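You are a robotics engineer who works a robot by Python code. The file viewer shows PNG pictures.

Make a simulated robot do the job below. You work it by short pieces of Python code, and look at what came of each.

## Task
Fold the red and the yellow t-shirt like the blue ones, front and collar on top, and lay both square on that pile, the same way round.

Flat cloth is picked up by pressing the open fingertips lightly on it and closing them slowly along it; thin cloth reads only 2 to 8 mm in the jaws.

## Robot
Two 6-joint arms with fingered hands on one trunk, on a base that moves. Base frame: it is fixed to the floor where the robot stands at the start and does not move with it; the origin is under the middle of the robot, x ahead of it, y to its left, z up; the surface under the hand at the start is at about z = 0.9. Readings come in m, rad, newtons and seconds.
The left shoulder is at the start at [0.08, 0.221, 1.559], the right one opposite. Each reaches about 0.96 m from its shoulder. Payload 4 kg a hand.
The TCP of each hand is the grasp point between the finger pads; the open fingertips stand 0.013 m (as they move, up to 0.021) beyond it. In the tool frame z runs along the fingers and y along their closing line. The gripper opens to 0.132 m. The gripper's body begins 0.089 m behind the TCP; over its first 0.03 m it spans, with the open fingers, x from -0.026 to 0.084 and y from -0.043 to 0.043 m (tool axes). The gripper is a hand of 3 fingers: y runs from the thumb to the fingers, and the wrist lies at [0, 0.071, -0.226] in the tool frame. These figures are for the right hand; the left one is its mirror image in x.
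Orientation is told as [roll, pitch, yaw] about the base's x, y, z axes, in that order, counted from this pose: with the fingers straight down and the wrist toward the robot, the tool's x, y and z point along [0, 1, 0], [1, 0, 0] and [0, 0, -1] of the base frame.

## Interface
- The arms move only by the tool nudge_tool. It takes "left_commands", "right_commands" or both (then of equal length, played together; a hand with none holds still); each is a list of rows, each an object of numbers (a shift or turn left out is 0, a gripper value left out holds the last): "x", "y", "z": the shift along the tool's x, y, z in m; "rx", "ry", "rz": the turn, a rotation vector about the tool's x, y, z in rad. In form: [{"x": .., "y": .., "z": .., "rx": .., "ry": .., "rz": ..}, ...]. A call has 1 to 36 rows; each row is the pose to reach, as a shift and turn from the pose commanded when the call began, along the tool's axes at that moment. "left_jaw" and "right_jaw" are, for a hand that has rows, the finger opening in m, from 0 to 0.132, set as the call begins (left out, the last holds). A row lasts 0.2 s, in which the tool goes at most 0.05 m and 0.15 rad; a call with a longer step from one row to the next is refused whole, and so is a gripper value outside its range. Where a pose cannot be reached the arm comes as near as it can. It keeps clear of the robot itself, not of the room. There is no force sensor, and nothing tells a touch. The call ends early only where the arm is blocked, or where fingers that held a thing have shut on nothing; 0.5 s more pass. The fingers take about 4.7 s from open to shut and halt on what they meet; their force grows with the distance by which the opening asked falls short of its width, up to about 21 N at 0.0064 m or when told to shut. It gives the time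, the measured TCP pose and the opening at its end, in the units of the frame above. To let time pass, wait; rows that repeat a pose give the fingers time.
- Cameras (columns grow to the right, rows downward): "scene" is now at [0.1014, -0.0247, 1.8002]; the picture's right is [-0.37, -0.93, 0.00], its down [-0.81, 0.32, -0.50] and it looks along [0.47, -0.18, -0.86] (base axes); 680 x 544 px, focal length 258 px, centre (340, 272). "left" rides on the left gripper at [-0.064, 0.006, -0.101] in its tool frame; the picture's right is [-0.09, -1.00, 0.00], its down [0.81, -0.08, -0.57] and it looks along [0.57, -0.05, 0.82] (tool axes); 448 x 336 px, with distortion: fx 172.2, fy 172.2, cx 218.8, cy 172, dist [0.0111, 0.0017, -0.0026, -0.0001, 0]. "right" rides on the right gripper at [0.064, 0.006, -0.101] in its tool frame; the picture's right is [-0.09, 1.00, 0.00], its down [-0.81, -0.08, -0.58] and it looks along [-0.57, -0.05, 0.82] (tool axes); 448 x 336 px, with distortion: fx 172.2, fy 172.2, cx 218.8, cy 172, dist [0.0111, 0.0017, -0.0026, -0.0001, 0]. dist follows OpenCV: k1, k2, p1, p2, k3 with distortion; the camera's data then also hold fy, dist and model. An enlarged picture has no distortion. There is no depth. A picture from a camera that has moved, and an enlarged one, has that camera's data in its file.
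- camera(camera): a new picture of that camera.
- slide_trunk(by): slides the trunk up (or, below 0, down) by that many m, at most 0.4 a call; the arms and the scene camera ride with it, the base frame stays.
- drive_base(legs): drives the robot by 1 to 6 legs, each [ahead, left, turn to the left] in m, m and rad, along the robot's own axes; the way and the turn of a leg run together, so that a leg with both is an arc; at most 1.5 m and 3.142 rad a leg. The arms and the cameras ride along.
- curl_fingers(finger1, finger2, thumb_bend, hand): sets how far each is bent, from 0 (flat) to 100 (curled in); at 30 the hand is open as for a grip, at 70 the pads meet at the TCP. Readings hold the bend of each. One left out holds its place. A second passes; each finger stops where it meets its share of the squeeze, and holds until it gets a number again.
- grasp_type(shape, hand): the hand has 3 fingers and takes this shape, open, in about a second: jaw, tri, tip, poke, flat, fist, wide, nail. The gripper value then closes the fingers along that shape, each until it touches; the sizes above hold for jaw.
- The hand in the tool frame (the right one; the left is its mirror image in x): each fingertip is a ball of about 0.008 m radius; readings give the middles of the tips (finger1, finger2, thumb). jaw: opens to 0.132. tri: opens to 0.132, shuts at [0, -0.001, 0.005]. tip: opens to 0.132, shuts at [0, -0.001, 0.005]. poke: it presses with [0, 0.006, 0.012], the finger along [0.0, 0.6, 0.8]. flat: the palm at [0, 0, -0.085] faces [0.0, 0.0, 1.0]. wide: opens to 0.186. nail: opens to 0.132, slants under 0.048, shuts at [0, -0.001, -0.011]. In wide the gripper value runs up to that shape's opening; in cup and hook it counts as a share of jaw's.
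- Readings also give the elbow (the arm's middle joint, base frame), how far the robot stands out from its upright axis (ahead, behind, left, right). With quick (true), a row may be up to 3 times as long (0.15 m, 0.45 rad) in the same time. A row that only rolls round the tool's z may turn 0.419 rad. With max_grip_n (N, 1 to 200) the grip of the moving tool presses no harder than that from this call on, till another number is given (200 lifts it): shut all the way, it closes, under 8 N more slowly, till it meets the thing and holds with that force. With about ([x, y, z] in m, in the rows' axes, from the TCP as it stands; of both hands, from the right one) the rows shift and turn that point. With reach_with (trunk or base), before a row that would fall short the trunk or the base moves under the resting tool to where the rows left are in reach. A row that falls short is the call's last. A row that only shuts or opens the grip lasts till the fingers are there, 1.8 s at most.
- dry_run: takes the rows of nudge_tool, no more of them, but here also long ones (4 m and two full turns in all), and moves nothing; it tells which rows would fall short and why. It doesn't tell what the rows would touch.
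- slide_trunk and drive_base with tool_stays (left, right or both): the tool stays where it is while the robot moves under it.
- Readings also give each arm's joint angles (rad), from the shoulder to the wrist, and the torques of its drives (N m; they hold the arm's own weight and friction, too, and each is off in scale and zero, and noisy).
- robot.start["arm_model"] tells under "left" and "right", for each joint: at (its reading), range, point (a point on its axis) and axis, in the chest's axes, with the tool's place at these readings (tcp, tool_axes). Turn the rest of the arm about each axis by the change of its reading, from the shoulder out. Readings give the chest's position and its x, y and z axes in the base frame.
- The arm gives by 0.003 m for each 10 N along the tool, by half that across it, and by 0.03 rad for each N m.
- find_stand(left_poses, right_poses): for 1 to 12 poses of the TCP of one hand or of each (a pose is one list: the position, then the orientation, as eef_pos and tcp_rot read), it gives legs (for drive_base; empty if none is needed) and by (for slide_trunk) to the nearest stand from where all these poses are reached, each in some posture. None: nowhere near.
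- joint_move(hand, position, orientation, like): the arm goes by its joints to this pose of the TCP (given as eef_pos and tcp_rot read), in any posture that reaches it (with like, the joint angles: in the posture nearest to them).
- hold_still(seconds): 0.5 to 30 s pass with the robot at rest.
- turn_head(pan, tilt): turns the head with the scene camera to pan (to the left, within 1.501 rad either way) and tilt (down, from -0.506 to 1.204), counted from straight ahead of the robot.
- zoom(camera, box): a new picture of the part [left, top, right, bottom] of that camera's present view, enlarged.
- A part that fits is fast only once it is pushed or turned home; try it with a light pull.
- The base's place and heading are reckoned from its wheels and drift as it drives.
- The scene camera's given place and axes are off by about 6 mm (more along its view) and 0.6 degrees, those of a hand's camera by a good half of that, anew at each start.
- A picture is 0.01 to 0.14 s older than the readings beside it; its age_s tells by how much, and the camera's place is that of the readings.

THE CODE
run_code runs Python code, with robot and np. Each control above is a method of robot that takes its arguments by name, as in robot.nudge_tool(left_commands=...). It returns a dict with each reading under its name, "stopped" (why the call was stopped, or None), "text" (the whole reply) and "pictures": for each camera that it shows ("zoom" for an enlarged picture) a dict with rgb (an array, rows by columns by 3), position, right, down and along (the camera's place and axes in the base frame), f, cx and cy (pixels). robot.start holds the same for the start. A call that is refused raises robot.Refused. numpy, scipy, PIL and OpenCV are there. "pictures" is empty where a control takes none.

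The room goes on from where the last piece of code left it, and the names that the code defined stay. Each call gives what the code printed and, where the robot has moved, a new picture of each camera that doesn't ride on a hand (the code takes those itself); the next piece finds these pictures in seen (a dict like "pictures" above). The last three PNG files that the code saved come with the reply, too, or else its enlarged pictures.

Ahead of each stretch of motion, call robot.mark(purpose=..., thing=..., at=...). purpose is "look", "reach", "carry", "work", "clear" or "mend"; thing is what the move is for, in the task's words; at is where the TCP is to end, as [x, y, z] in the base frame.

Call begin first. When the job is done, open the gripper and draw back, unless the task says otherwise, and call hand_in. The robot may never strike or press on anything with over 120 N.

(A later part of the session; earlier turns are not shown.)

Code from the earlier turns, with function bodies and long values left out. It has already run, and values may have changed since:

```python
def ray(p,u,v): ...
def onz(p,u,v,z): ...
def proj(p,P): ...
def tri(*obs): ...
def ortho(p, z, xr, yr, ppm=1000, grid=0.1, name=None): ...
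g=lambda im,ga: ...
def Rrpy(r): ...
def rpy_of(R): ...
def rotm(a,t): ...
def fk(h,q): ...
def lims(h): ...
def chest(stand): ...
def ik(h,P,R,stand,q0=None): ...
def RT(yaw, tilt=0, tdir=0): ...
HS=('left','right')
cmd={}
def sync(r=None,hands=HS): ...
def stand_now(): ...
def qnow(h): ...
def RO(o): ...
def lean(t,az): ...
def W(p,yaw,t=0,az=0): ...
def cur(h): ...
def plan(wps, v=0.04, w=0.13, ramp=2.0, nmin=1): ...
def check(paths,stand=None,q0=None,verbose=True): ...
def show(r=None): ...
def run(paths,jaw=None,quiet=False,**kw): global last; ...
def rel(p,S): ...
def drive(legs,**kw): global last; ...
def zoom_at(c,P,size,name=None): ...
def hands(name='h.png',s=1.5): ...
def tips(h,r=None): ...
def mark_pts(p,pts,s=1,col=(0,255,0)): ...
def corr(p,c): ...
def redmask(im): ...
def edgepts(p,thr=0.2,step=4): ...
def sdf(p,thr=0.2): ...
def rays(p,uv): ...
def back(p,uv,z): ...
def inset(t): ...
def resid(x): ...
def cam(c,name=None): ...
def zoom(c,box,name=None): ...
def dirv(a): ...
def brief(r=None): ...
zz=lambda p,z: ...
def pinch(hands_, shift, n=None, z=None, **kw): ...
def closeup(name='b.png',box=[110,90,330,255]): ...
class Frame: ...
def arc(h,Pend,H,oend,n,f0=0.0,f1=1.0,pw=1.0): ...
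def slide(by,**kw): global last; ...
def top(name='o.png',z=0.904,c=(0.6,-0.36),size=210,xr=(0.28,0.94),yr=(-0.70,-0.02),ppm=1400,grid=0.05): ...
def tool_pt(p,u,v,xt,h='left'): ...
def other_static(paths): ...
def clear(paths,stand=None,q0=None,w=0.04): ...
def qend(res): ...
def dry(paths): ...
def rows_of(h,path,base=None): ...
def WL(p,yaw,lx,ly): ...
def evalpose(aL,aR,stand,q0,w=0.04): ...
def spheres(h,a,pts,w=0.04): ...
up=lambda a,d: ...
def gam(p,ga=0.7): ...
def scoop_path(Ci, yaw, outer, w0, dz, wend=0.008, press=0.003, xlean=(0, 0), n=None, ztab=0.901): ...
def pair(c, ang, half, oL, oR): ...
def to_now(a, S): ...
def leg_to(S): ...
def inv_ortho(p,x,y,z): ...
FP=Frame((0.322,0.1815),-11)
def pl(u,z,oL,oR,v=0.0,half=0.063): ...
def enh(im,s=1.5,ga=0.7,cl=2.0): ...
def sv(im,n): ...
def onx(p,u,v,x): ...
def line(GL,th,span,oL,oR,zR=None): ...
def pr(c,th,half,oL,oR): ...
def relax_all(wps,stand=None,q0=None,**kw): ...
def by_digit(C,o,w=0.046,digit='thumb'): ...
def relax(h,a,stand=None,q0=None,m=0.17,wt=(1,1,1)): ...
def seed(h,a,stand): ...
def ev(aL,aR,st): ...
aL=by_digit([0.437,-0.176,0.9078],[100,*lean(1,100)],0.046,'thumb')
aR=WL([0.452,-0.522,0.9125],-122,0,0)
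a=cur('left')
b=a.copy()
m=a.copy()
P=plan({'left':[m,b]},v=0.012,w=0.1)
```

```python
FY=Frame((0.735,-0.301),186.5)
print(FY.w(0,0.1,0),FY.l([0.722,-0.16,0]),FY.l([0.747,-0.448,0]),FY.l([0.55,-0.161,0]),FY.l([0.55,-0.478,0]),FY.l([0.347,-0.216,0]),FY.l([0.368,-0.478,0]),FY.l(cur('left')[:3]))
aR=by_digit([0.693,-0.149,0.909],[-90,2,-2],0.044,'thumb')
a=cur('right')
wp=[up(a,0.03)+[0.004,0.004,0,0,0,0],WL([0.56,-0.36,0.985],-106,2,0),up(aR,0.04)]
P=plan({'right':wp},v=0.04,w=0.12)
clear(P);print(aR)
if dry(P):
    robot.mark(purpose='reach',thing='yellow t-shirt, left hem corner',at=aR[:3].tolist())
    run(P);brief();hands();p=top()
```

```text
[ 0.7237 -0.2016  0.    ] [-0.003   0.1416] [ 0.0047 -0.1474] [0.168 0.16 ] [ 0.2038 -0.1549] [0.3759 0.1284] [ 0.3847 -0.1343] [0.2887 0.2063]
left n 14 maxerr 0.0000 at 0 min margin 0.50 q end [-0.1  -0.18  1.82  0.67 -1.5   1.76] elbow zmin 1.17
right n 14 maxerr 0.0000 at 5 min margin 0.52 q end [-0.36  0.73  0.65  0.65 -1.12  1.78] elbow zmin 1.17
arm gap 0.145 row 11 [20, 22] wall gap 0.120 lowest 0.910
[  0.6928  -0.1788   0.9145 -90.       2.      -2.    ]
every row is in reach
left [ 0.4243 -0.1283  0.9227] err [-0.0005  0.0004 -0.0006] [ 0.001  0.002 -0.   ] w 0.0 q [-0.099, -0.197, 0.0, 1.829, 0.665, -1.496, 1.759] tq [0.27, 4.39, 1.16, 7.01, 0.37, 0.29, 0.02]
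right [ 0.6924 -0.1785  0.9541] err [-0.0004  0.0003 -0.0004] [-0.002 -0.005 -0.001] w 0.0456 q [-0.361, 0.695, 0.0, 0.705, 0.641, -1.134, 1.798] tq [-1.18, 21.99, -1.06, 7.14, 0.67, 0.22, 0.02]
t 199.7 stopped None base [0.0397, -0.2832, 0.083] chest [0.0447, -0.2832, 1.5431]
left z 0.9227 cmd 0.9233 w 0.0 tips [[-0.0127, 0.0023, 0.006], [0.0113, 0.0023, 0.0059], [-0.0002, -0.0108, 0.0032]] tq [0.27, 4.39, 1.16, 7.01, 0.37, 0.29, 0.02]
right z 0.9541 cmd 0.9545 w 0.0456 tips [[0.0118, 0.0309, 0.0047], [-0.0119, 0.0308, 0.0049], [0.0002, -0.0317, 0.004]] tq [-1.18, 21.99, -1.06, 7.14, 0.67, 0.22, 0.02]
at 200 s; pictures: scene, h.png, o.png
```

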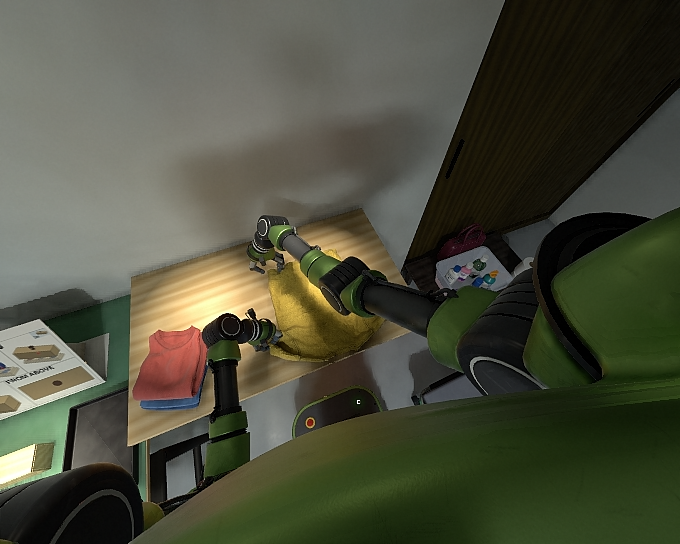

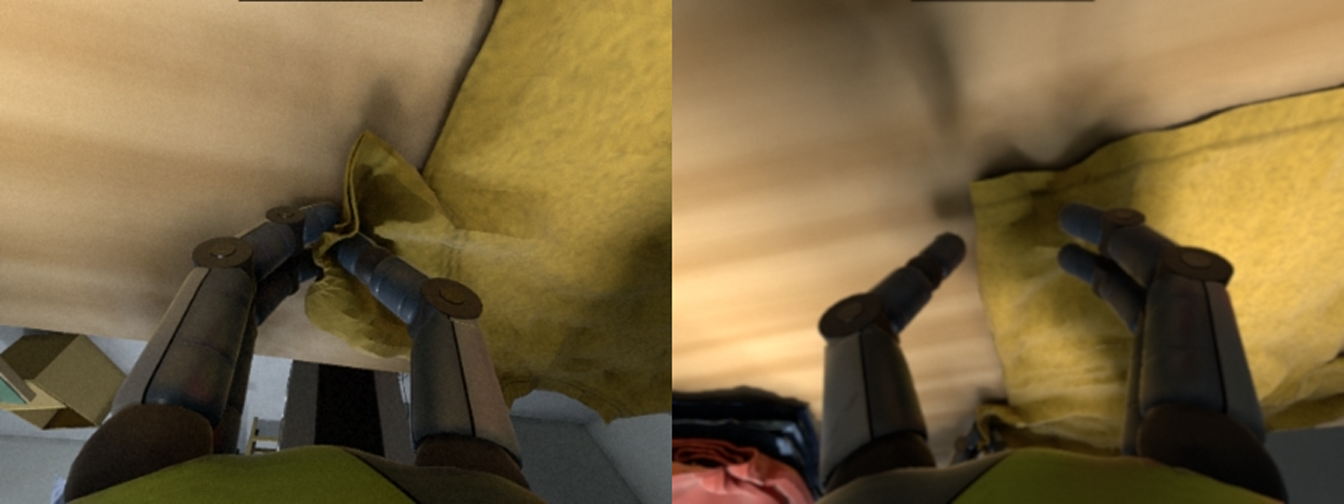

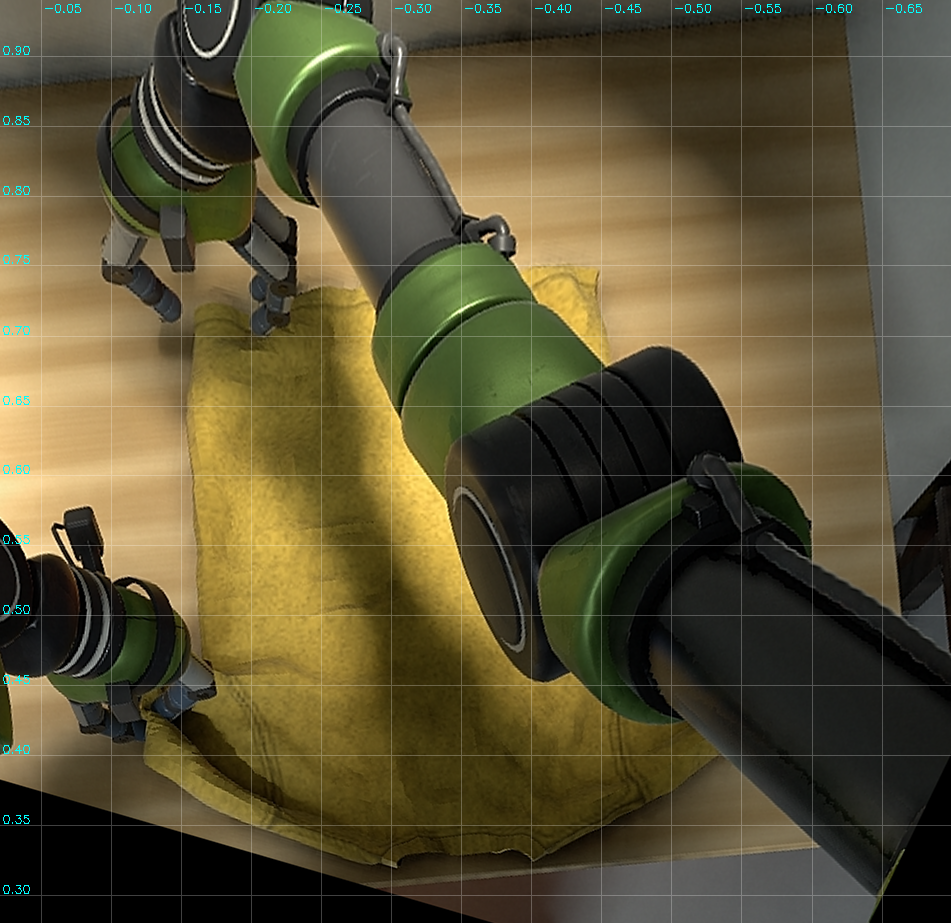

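```python
pr=cam('right');ortho(pr,0.903,(0.60,0.78),(-0.30,-0.08),ppm=4000,grid=0.02,name='o.png')
z=zoom('right',[150,60,370,225],'b.png')
print(FP.w(0,0.1,0),FP.w(0.1,0,0))
```

```text
[0.3029 0.0833 0.    ] [0.4202 0.1624 0.    ]
at 200 s; pictures: o.png, b.png
```

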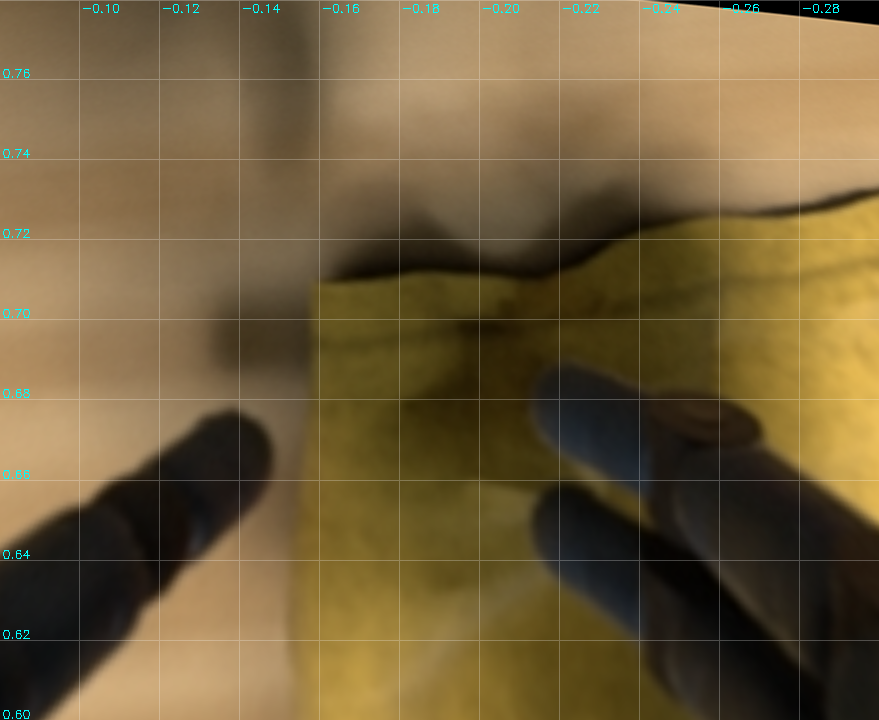

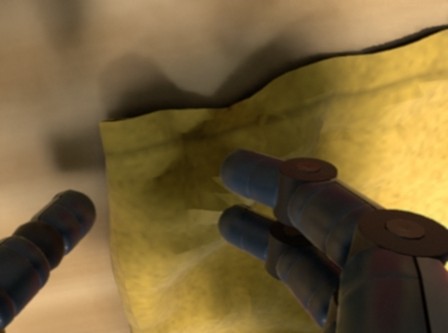

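```python
aR=WL([0.691,-0.1775,0.9125],-90,1,-1.5)
P=plan({'right':[aR]},v=0.016,w=0.1)
robot.mark(purpose='reach',thing='yellow t-shirt, left hem corner',at=aR[:3].tolist())
run(P);brief();print(tips('right'));closeup()
```

```text
left [ 0.4241 -0.1282  0.9227] err [-0.0007  0.0005 -0.0006] [ 0.001  0.002 -0.   ] w 0.0 q [-0.099, -0.199, 0.0, 1.829, 0.665, -1.496, 1.759] tq [0.59, 3.35, 0.64, 6.68, 0.43, 0.19, 0.19]
right [ 0.6908 -0.1781  0.9161] err [-0.0002 -0.0006  0.0036] [-0.002 -0.006  0.   ] w 0.0456 q [-0.358, 0.862, 0.0, 0.26, 0.761, -0.935, 1.59] tq [-1.83, 23.46, -0.45, 5.86, 0.52, -0.05, 0.11]
t 201.1 stopped None base [0.0397, -0.2832, 0.083] chest [0.0447, -0.2831, 1.5431]
left z 0.9227 cmd 0.9233 w 0.0 tips [[-0.0127, 0.0023, 0.006], [0.0113, 0.0023, 0.0059], [-0.0002, -0.0108, 0.0032]] tq [0.59, 3.35, 0.64, 6.68, 0.43, 0.19, 0.19]
right z 0.9161 cmd 0.9125 w 0.0456 tips [[0.0118, 0.0309, 0.0047], [-0.0119, 0.0308, 0.0049], [0.0002, -0.0317, 0.004]] tq [-1.83, 23.46, -0.45, 5.86, 0.52, -0.05, 0.11]
[[ 0.7027 -0.2091  0.9125]
 [ 0.679  -0.209   0.9118]
 [ 0.6911 -0.1465  0.9112]]
at 201 s; pictures: scene, b.png
```

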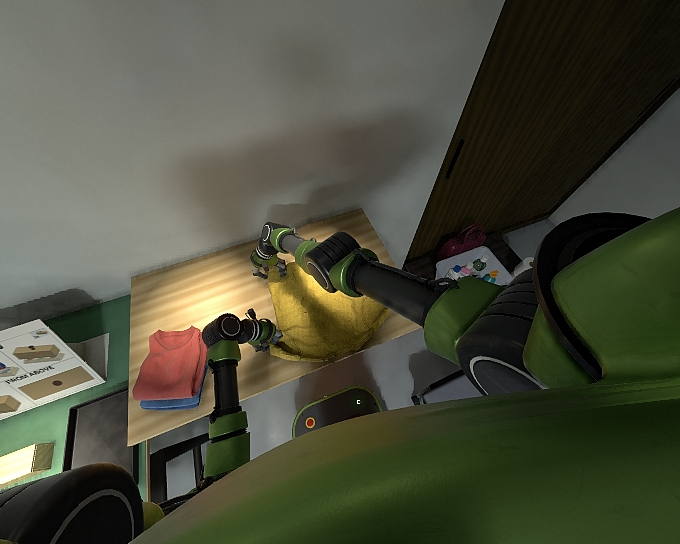

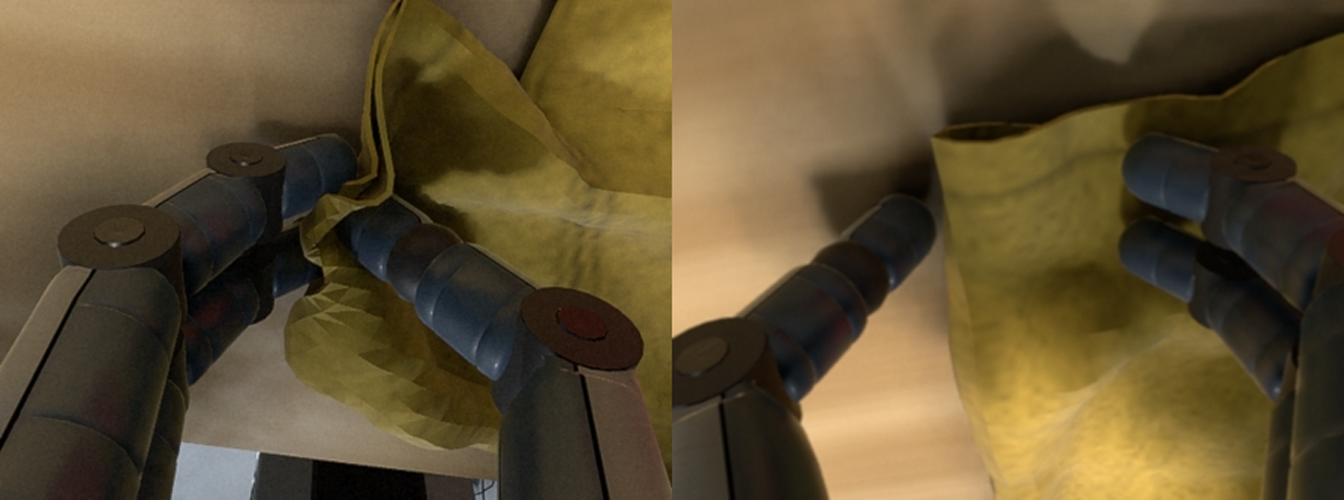

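```python
robot.mark(purpose='reach',thing='yellow t-shirt, left hem corner',at=(cur('right')[:3]+dirv(-90)*0.011).tolist())
pinch(['right'],{'right':dirv(-90)*0.011+[0,0,0.0]},max_grip_n=200);brief();closeup();p=top()
```

```text
left [ 0.4243 -0.1283  0.9227] err [-0.0005  0.0004 -0.0006] [ 0.001  0.002 -0.   ] w 0.0 q [-0.099, -0.197, 0.0, 1.827, 0.665, -1.496, 1.759] tq [0.46, 3.77, 0.97, 6.94, 0.39, 0.27, 0.07]
right [ 0.6903 -0.1898  0.9169] err [-0.0007 -0.0013  0.0044] [-0.004 -0.006  0.   ] w 0.0 q [-0.34, 0.773, 0.0, 0.438, 0.719, -1.014, 1.651] tq [-1.85, 21.15, -1.05, 5.37, 0.65, 0.05, 0.02]
t 203.9 stopped None base [0.0397, -0.2832, 0.083] chest [0.0444, -0.2833, 1.5431]
left z 0.9227 cmd 0.9233 w 0.0 tips [[-0.0127, 0.0023, 0.006], [0.0113, 0.0023, 0.0059], [-0.0002, -0.0108, 0.0032]] tq [0.46, 3.77, 0.97, 6.94, 0.39, 0.27, 0.07]
right z 0.9169 cmd 0.9125 w 0.0 tips [[0.0123, 0.0069, 0.0059], [-0.0118, 0.0084, 0.0057], [-0.0005, -0.0087, 0.0049]] tq [-1.85, 21.15, -1.05, 5.37, 0.65, 0.05, 0.02]
at 204 s; pictures: scene, b.png, o.png
```

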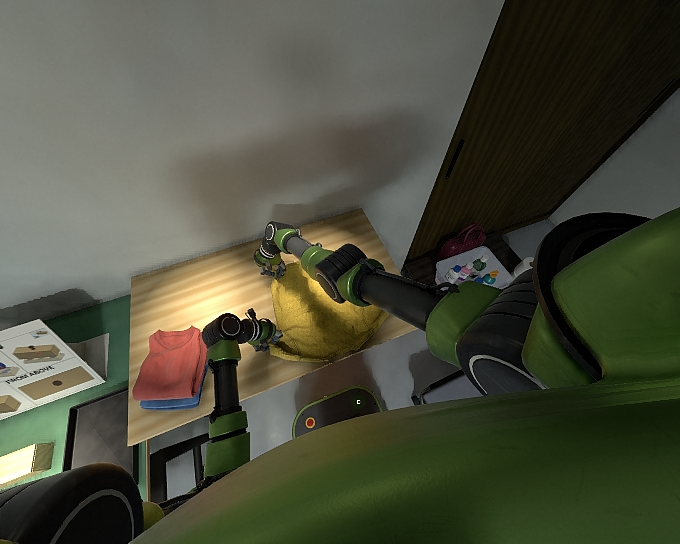

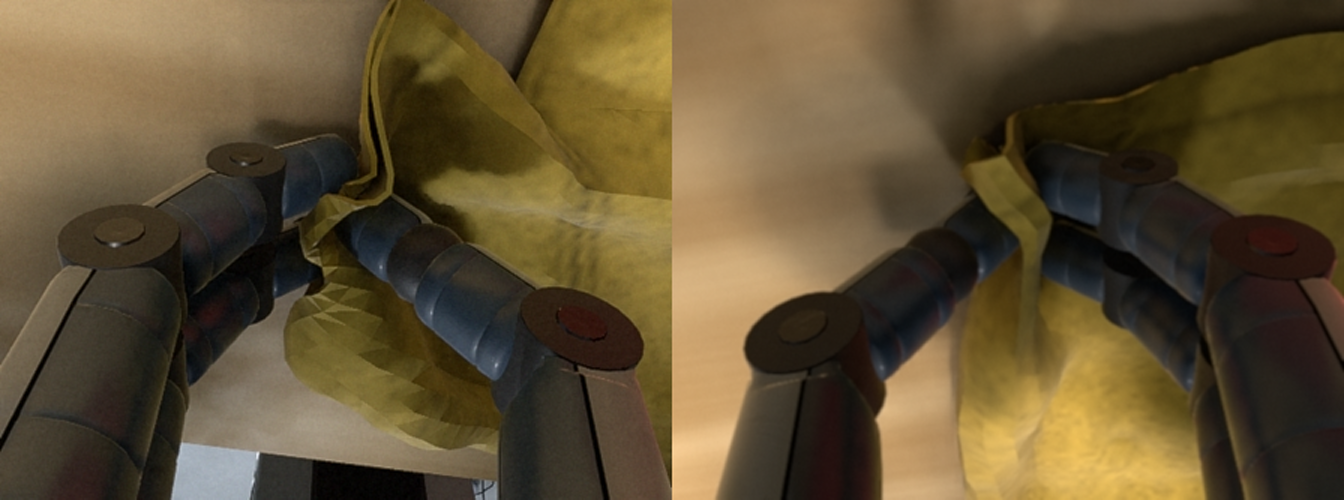

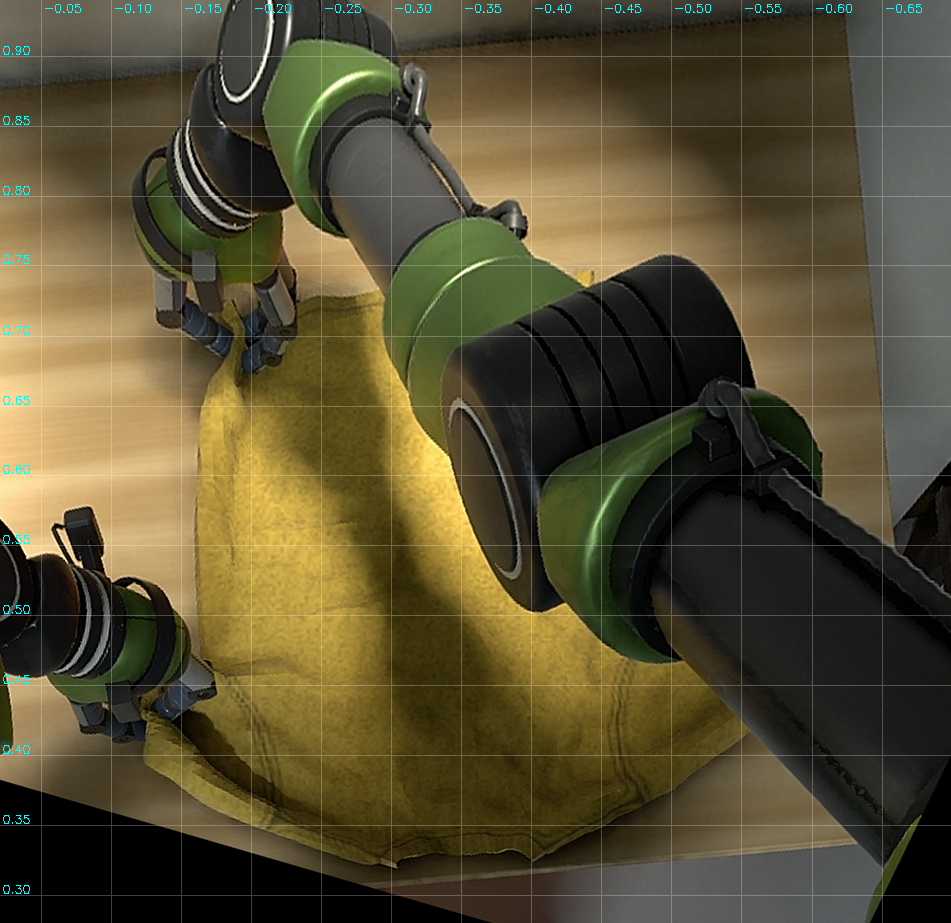

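```python
lL=FY.l(cur('left')[:3]);lR=FY.l(cur('right')[:3]);print(lL,lR)
eL=FY.w(lL[0]+0.002,0.0,0.936);eR=FY.w(lR[0]-0.002,0.076,0.929)
n=18
P={'left':arc('left',eL,0.082,[98,22,20],n),'right':arc('right',eR,0.028,[-86,3,28],n)}
print(eL,eR);res=clear(P)
for h in HS: print(np.abs(np.diff(np.vstack([cur(h),P[h]])[:,:3],axis=0)).max())
ok=dry(P)
```

```text
[0.2887 0.2063] [0.031  0.1168]
[ 0.4462 -0.3339  0.936 ] [ 0.6976 -0.2288  0.929 ]
left n 18 maxerr 0.0000 at 8 min margin 0.47 q end [-0.93 -0.01  1.65 -0.08 -1.08  2.43] elbow zmin 1.17
right n 18 maxerr 0.0008 at 0 min margin 0.18 q end [-0.1   0.74  0.33  1.29 -1.25  1.06] elbow zmin 1.26
arm gap 0.026 row 13 [16, 6] wall gap 0.121 lowest 0.903
0.02215598760832499
0.005067549189138765
every row is in reach
at 204 s; pictures: scene
```

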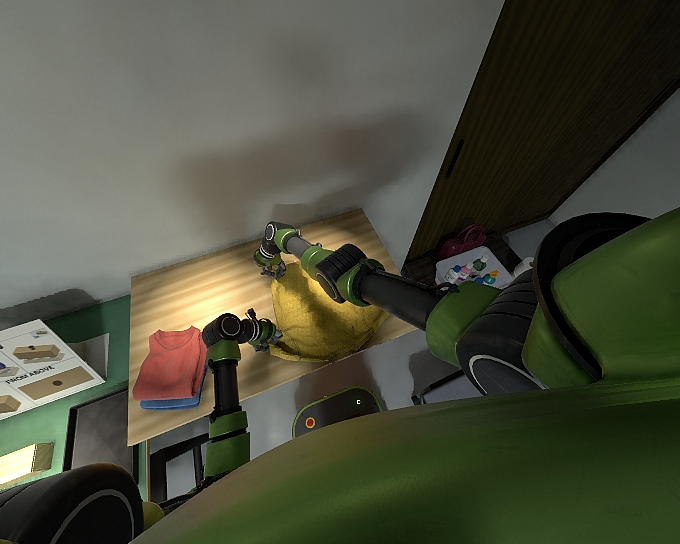

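```python
P={'left':arc('left',eL,0.082,[98,27,19],n),'right':arc('right',eR,0.028,[-86,3,28],n)}
t=np.linspace(0,1,n+1)[1:];s=np.clip(t/0.75,0,1);s=3*s*s-2*s**3
P['left'][:,4]=cur('left')[4]+(27-cur('left')[4])*s
res=clear(P)
if dry(P):
    robot.mark(purpose='work',thing='yellow t-shirt, fold left side in',at=eL.tolist())
    run(P);brief();hands();p=top()
```

```text
left n 18 maxerr 0.0000 at 11 min margin 0.45 q end [-0.96 -0.05  1.67 -0.15 -0.99  2.45] elbow zmin 1.17
right n 18 maxerr 0.0008 at 0 min margin 0.18 q end [-0.1   0.74  0.33  1.29 -1.25  1.06] elbow zmin 1.26
arm gap 0.044 row 13 [16, 6] wall gap 0.121 lowest 0.903
every row is in reach
left [ 0.4455 -0.3343  0.9349] err [-0.0007 -0.0004 -0.0011] [-0.002  0.004 -0.005] w 0.0 q [-0.97, -0.059, 0.0, 1.672, -0.154, -0.988, 2.457] tq [0.02, 7.18, 0.76, 7.5, -0.31, 0.71, -0.03]
right [ 0.6961 -0.2297  0.9336] err [-0.0015 -0.0009  0.0046] [-0.008 -0.006 -0.   ] w 0.0 q [-0.103, 0.642, 0.0, 0.545, 1.255, -1.278, 1.169] tq [-1.86, 20.63, -0.67, 6.38, 0.95, -0.09, 0.07]
t 208.9 stopped None base [0.0397, -0.2832, 0.083] chest [0.0448, -0.2844, 1.5431]
left z 0.9349 cmd 0.9360 w 0.0 tips [[-0.0127, 0.0023, 0.006], [0.0113, 0.0023, 0.0059], [0.0003, -0.009, 0.0029]] tq [0.02, 7.18, 0.76, 7.5, -0.31, 0.71, -0.03]
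right z 0.9336 cmd 0.9290 w 0.0 tips [[0.0123, 0.0069, 0.0059], [-0.0117, 0.0064, 0.0066], [0.0011, -0.0067, 0.0055]] tq [-1.86, 20.63, -0.67, 6.38, 0.95, -0.09, 0.07]
at 209 s; pictures: scene, h.png, o.png
```

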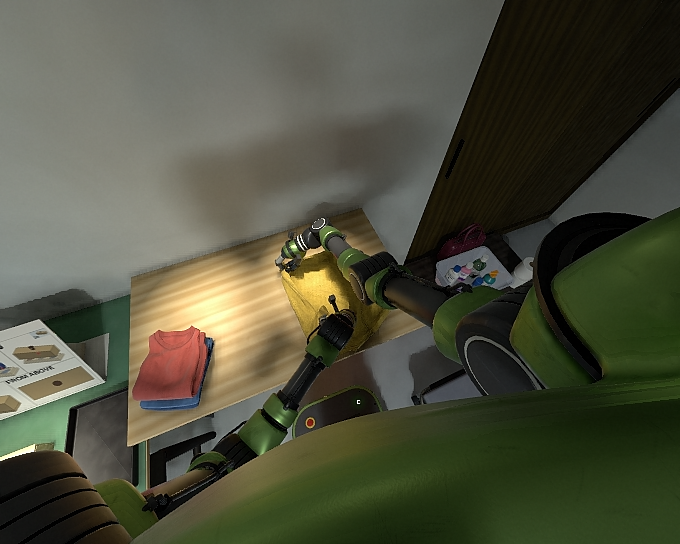

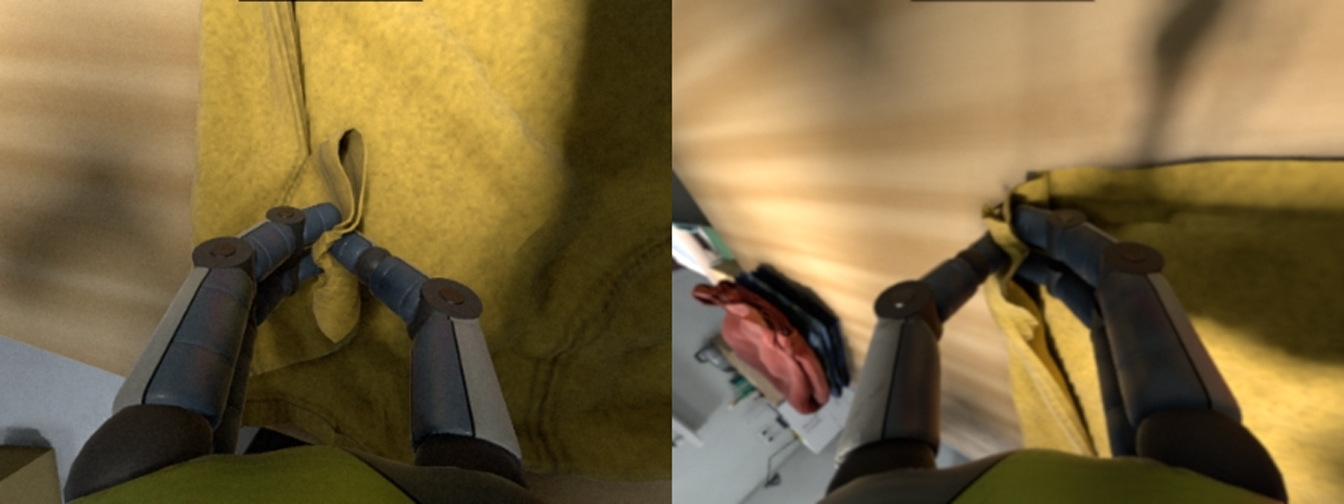

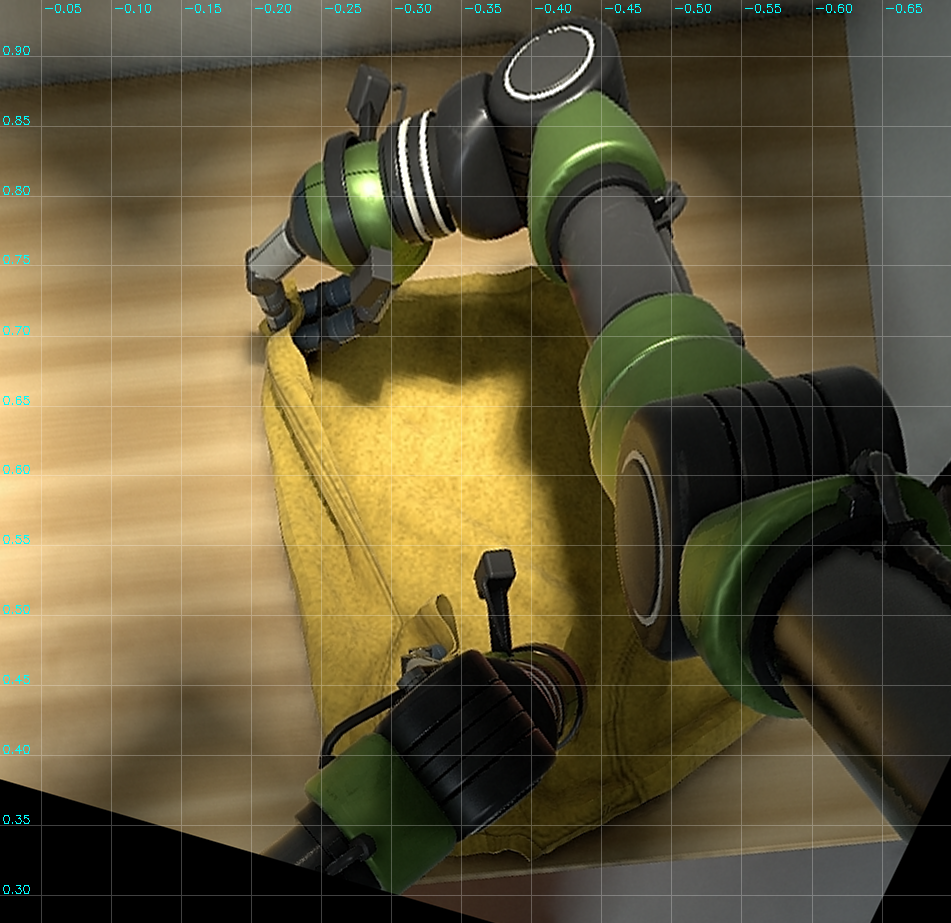

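```python
closeup()
z=zoom_at('scene',[0.66,-0.25,0.92],80,'z.png')
pl_=cam('left');ortho(pl_,0.91,(0.28,0.70),(-0.52,-0.12),ppm=2000,grid=0.05,name='o.png')
```

```text
at 209 s; pictures: b.png, z.png, o.png
```

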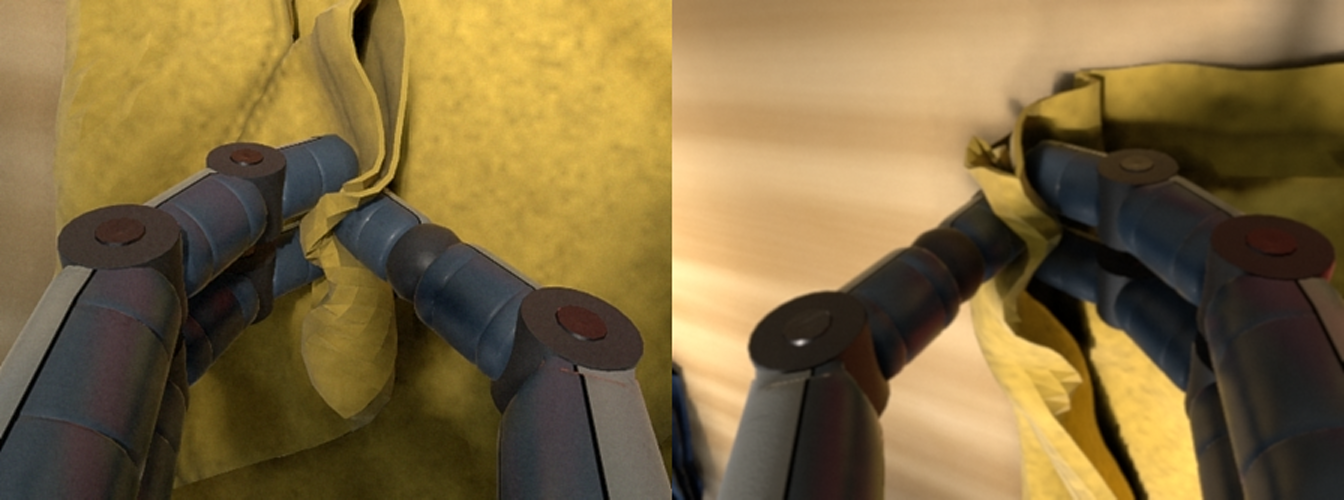

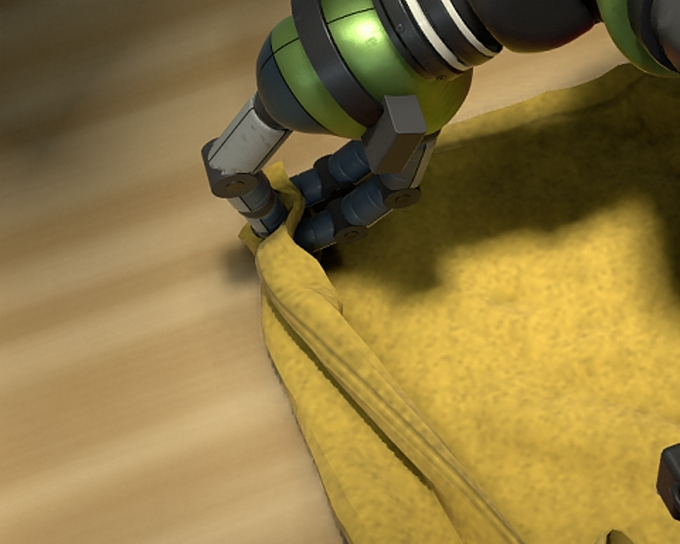

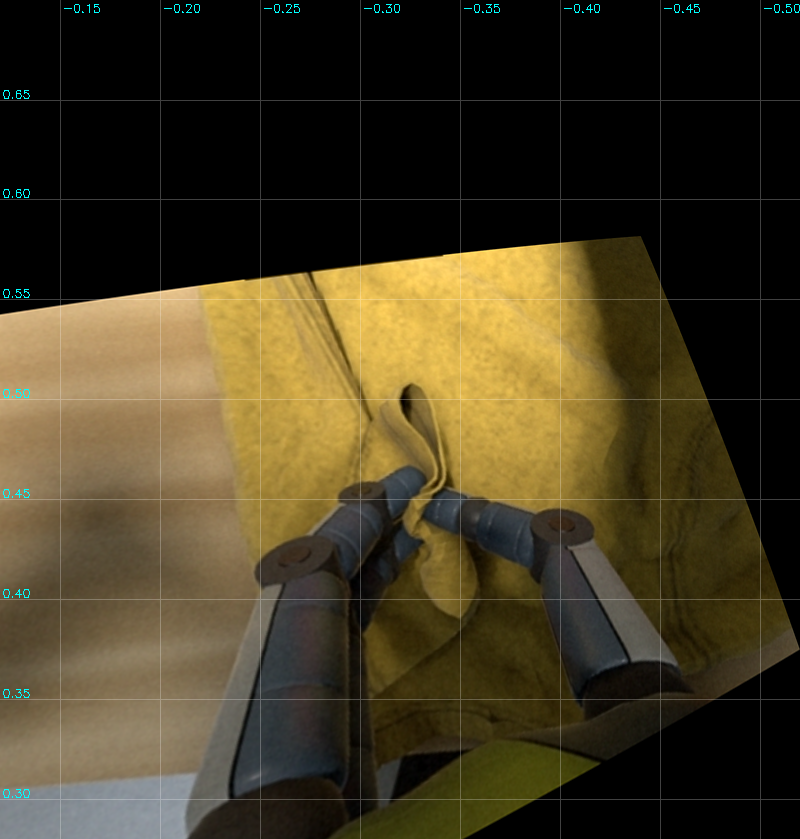

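```python
A={'left':[WL(FY.w(0.291,-0.008,0.934),98,26,18)],'right':[WL(FY.w(0.029,0.056,0.929),-86,3,28)]}
P=plan(A,v=0.012,w=0.1,ramp=1.0)
robot.mark(purpose='work',thing='yellow t-shirt, fold left side in',at=A['right'][0][:3].tolist())
run(P,quiet=True)
B={'left':[WL(FY.w(0.291,-0.034,0.934),97,22,9)],'right':[WL(FY.w(0.029,0.028,0.929),-86,3,18)]}
P=plan(B,v=0.004,w=0.1,ramp=1.0);clear(P)
robot.mark(purpose='clear',thing='yellow t-shirt, left side',at=B['right'][0][:3].tolist())
run(P,jaw=0.044);brief();closeup();p=top()
```

```text
left n 9 maxerr 0.0000 at 0 min margin 0.56 q end [-0.9  -0.02  1.65  0.09 -0.94  2.34] elbow zmin 1.17
right n 9 maxerr 0.0000 at 8 min margin 0.36 q end [-0.07  0.63  0.63  1.06 -1.3   1.29] elbow zmin 1.26
arm gap 0.053 row 8 [16, 6] wall gap 0.123 lowest 0.904
left [ 0.4487 -0.3679  0.9328] err [-0.001  -0.0002 -0.0012] [ 0.005  0.003 -0.   ] w 0.0434 q [-0.916, -0.026, 0.0, 1.651, 0.079, -0.941, 2.361] tq [0.02, 8.26, 1.0, 6.53, -0.12, 0.69, 0.09]
right [ 0.7013 -0.2772  0.9336] err [-0.0017 -0.0007  0.0046] [ 0.002 -0.002 -0.001] w 0.0449 q [-0.07, 0.585, 0.0, 0.728, 1.049, -1.318, 1.332] tq [-1.49, 20.04, -0.67, 7.07, 0.84, -0.11, 0.05]
t 212.1 stopped None base [0.0397, -0.2832, 0.083] chest [0.0449, -0.2846, 1.5431]
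left z 0.9328 cmd 0.9340 w 0.0434 tips [[-0.0121, 0.0302, 0.0053], [0.0122, 0.0302, 0.0056], [0.0002, -0.0307, 0.0039]] tq [0.02, 8.26, 1.0, 6.53, -0.12, 0.69, 0.09]
right z 0.9336 cmd 0.9290 w 0.0449 tips [[0.0114, 0.0309, 0.0049], [-0.0126, 0.0301, 0.0048], [-0.0003, -0.0325, 0.0041]] tq [-1.49, 20.04, -0.67, 7.07, 0.84, -0.11, 0.05]
at 212 s; pictures: scene, b.png, o.png
```

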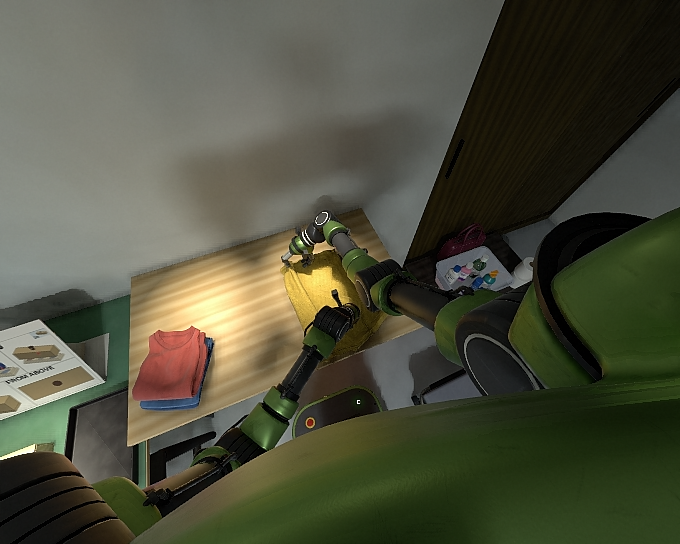

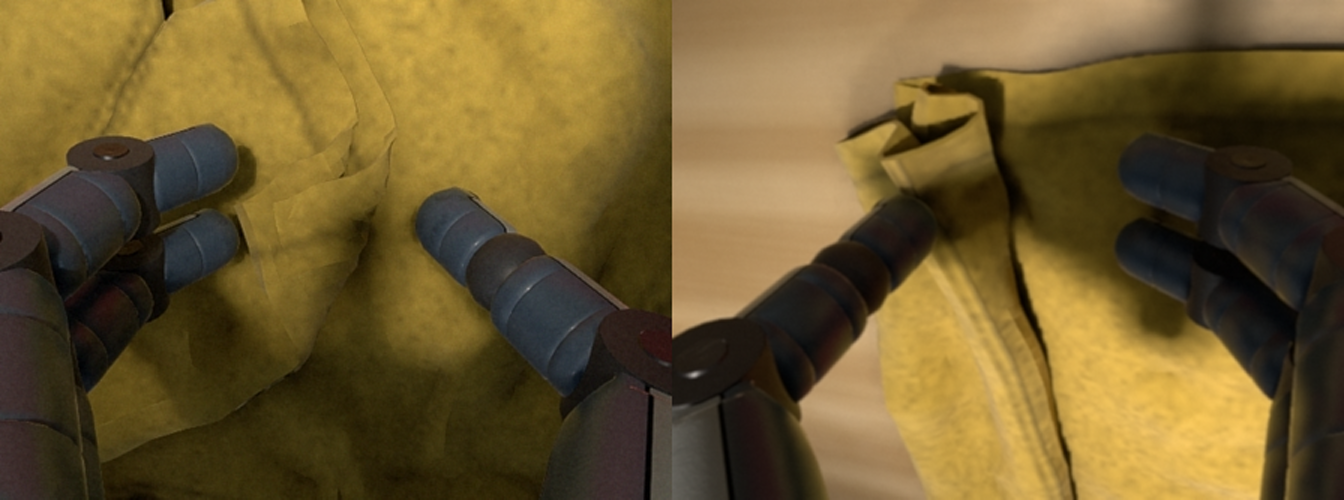

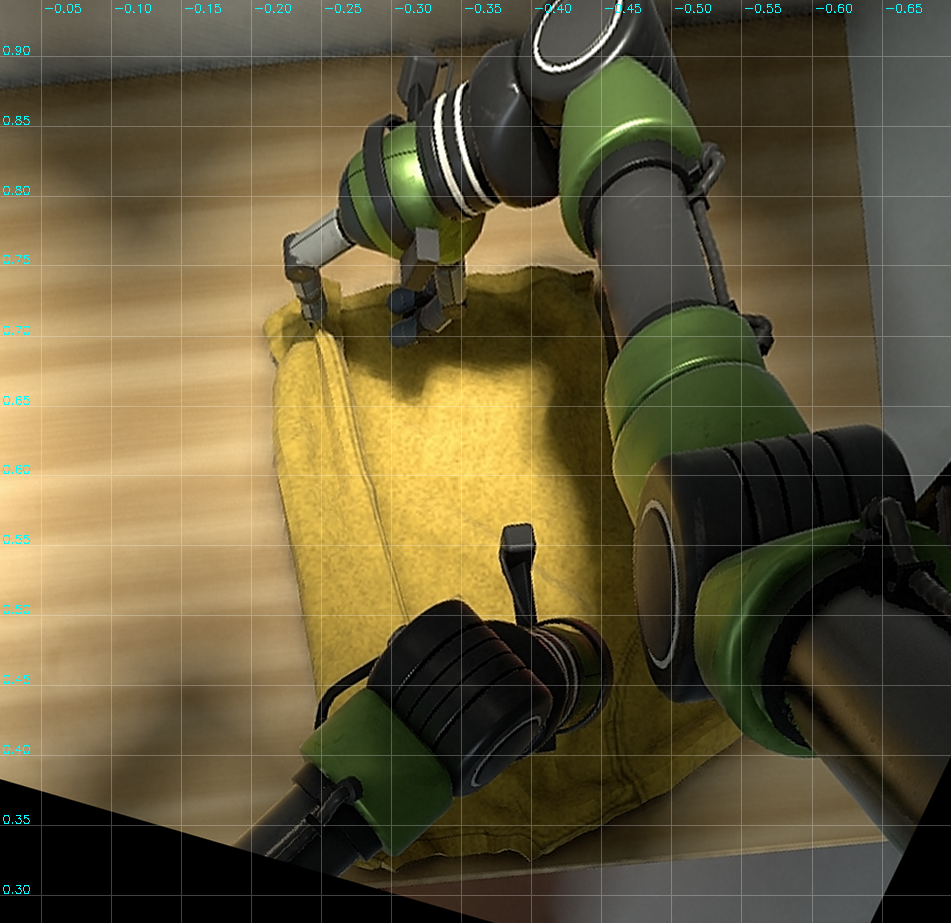

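```python
z=zoom_at('scene',[0.70,-0.26,0.92],60,'z.png')
zr=zoom('right',[140,80,260,170],'b.png')
print(tips('right'))
```

```text
[[ 0.7153 -0.3043  0.9204]
 [ 0.6914 -0.305   0.9189]
 [ 0.6987 -0.2451  0.9396]]
at 212 s; pictures: z.png, b.png
```

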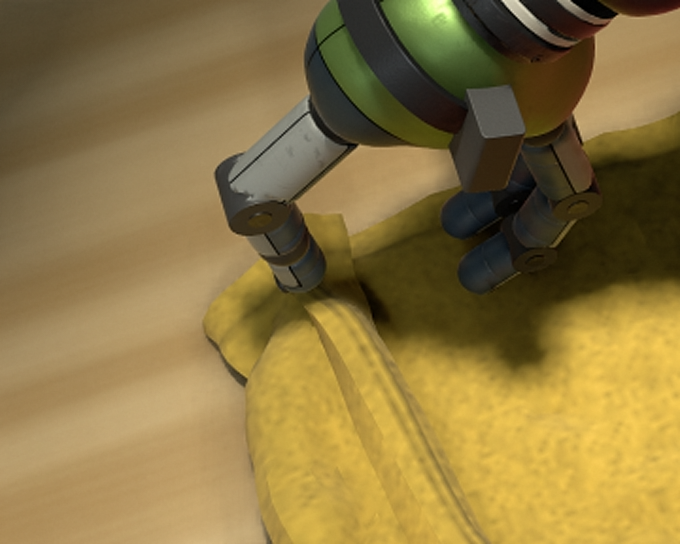

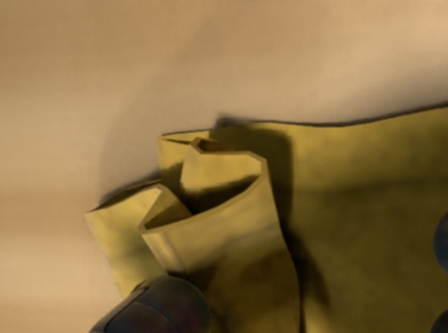

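```python
cmd['right']=(cmd['right'][0]+np.array([-0.001,-0.0007,0.005]),cmd['right'][1])
T=lambda x,y,z,o:by_digit([x,y,z],o,0.046,'thumb')
wR=[T(0.703,-0.251,0.927,[-86,3,10]),T(0.707,-0.266,0.919,[-86,2,2]),T(0.710,-0.286,0.9165,[-86,2,-2])]
a=cur('left')
wL=[a+[0,0,0.015,0,0,-2],a+[0,0.012,0.035,0,-2,-5],a+[0.005,0.04,0.05,0,-4,-9]]
P=plan({'left':wL,'right':wR},v=0.01,w=0.05,ramp=1.5);clear(P)
if dry(P):
    robot.mark(purpose='work',thing='yellow t-shirt, smooth the folded hem corner',at=wR[-1][:3].tolist())
    run(P);brief();print(tips('right'));closeup();z=zoom_at('scene',[0.70,-0.26,0.92],60,'z.png');p=top()
```

```text
left n 11 maxerr 0.0000 at 9 min margin 0.66 q end [-0.71 -0.1   1.88  0.39 -1.08  2.14] elbow zmin 1.17
right n 11 maxerr 0.0000 at 4 min margin 0.61 q end [-0.12  0.67  0.65  0.69 -1.27  1.5 ] elbow zmin 1.26
arm gap 0.042 row 3 [16, 6] wall gap 0.113 lowest 0.908
every row is in reach
left [ 0.4536 -0.3271  0.9831] err [-0.0011  0.0006 -0.0009] [-0.    -0.    -0.003] w 0.0434 q [-0.716, -0.12, 0.0, 1.888, 0.386, -1.07, 2.147] tq [-0.18, 6.3, 0.76, 7.3, 0.0, 0.65, -0.02]
right [ 0.711  -0.3163  0.9223] err [-0.001   0.0004  0.0002] [-0.    -0.005 -0.004] w 0.0444 q [-0.127, 0.632, 0.0, 0.721, 0.679, -1.281, 1.522] tq [-1.21, 20.98, -0.88, 6.26, 0.54, 0.18, -0.03]
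t 214.6 stopped None base [0.0397, -0.2832, 0.083] chest [0.0447, -0.284, 1.5431]
left z 0.9831 cmd 0.9840 w 0.0434 tips [[-0.0121, 0.0302, 0.0053], [0.0122, 0.0302, 0.0056], [0.0002, -0.0307, 0.0039]] tq [-0.18, 6.3, 0.76, 7.3, 0.0, 0.65, -0.02]
right z 0.9223 cmd 0.9221 w 0.0444 tips [[0.0114, 0.0309, 0.0049], [-0.0126, 0.0301, 0.0048], [-0.0002, -0.0314, 0.0044]] tq [-1.21, 20.98, -0.88, 6.26, 0.54, 0.18, -0.03]
[[ 0.7246 -0.3465  0.919 ]
 [ 0.7006 -0.3473  0.9182]
 [ 0.7089 -0.2852  0.9167]]
at 215 s; pictures: scene, b.png, z.png, o.png
```

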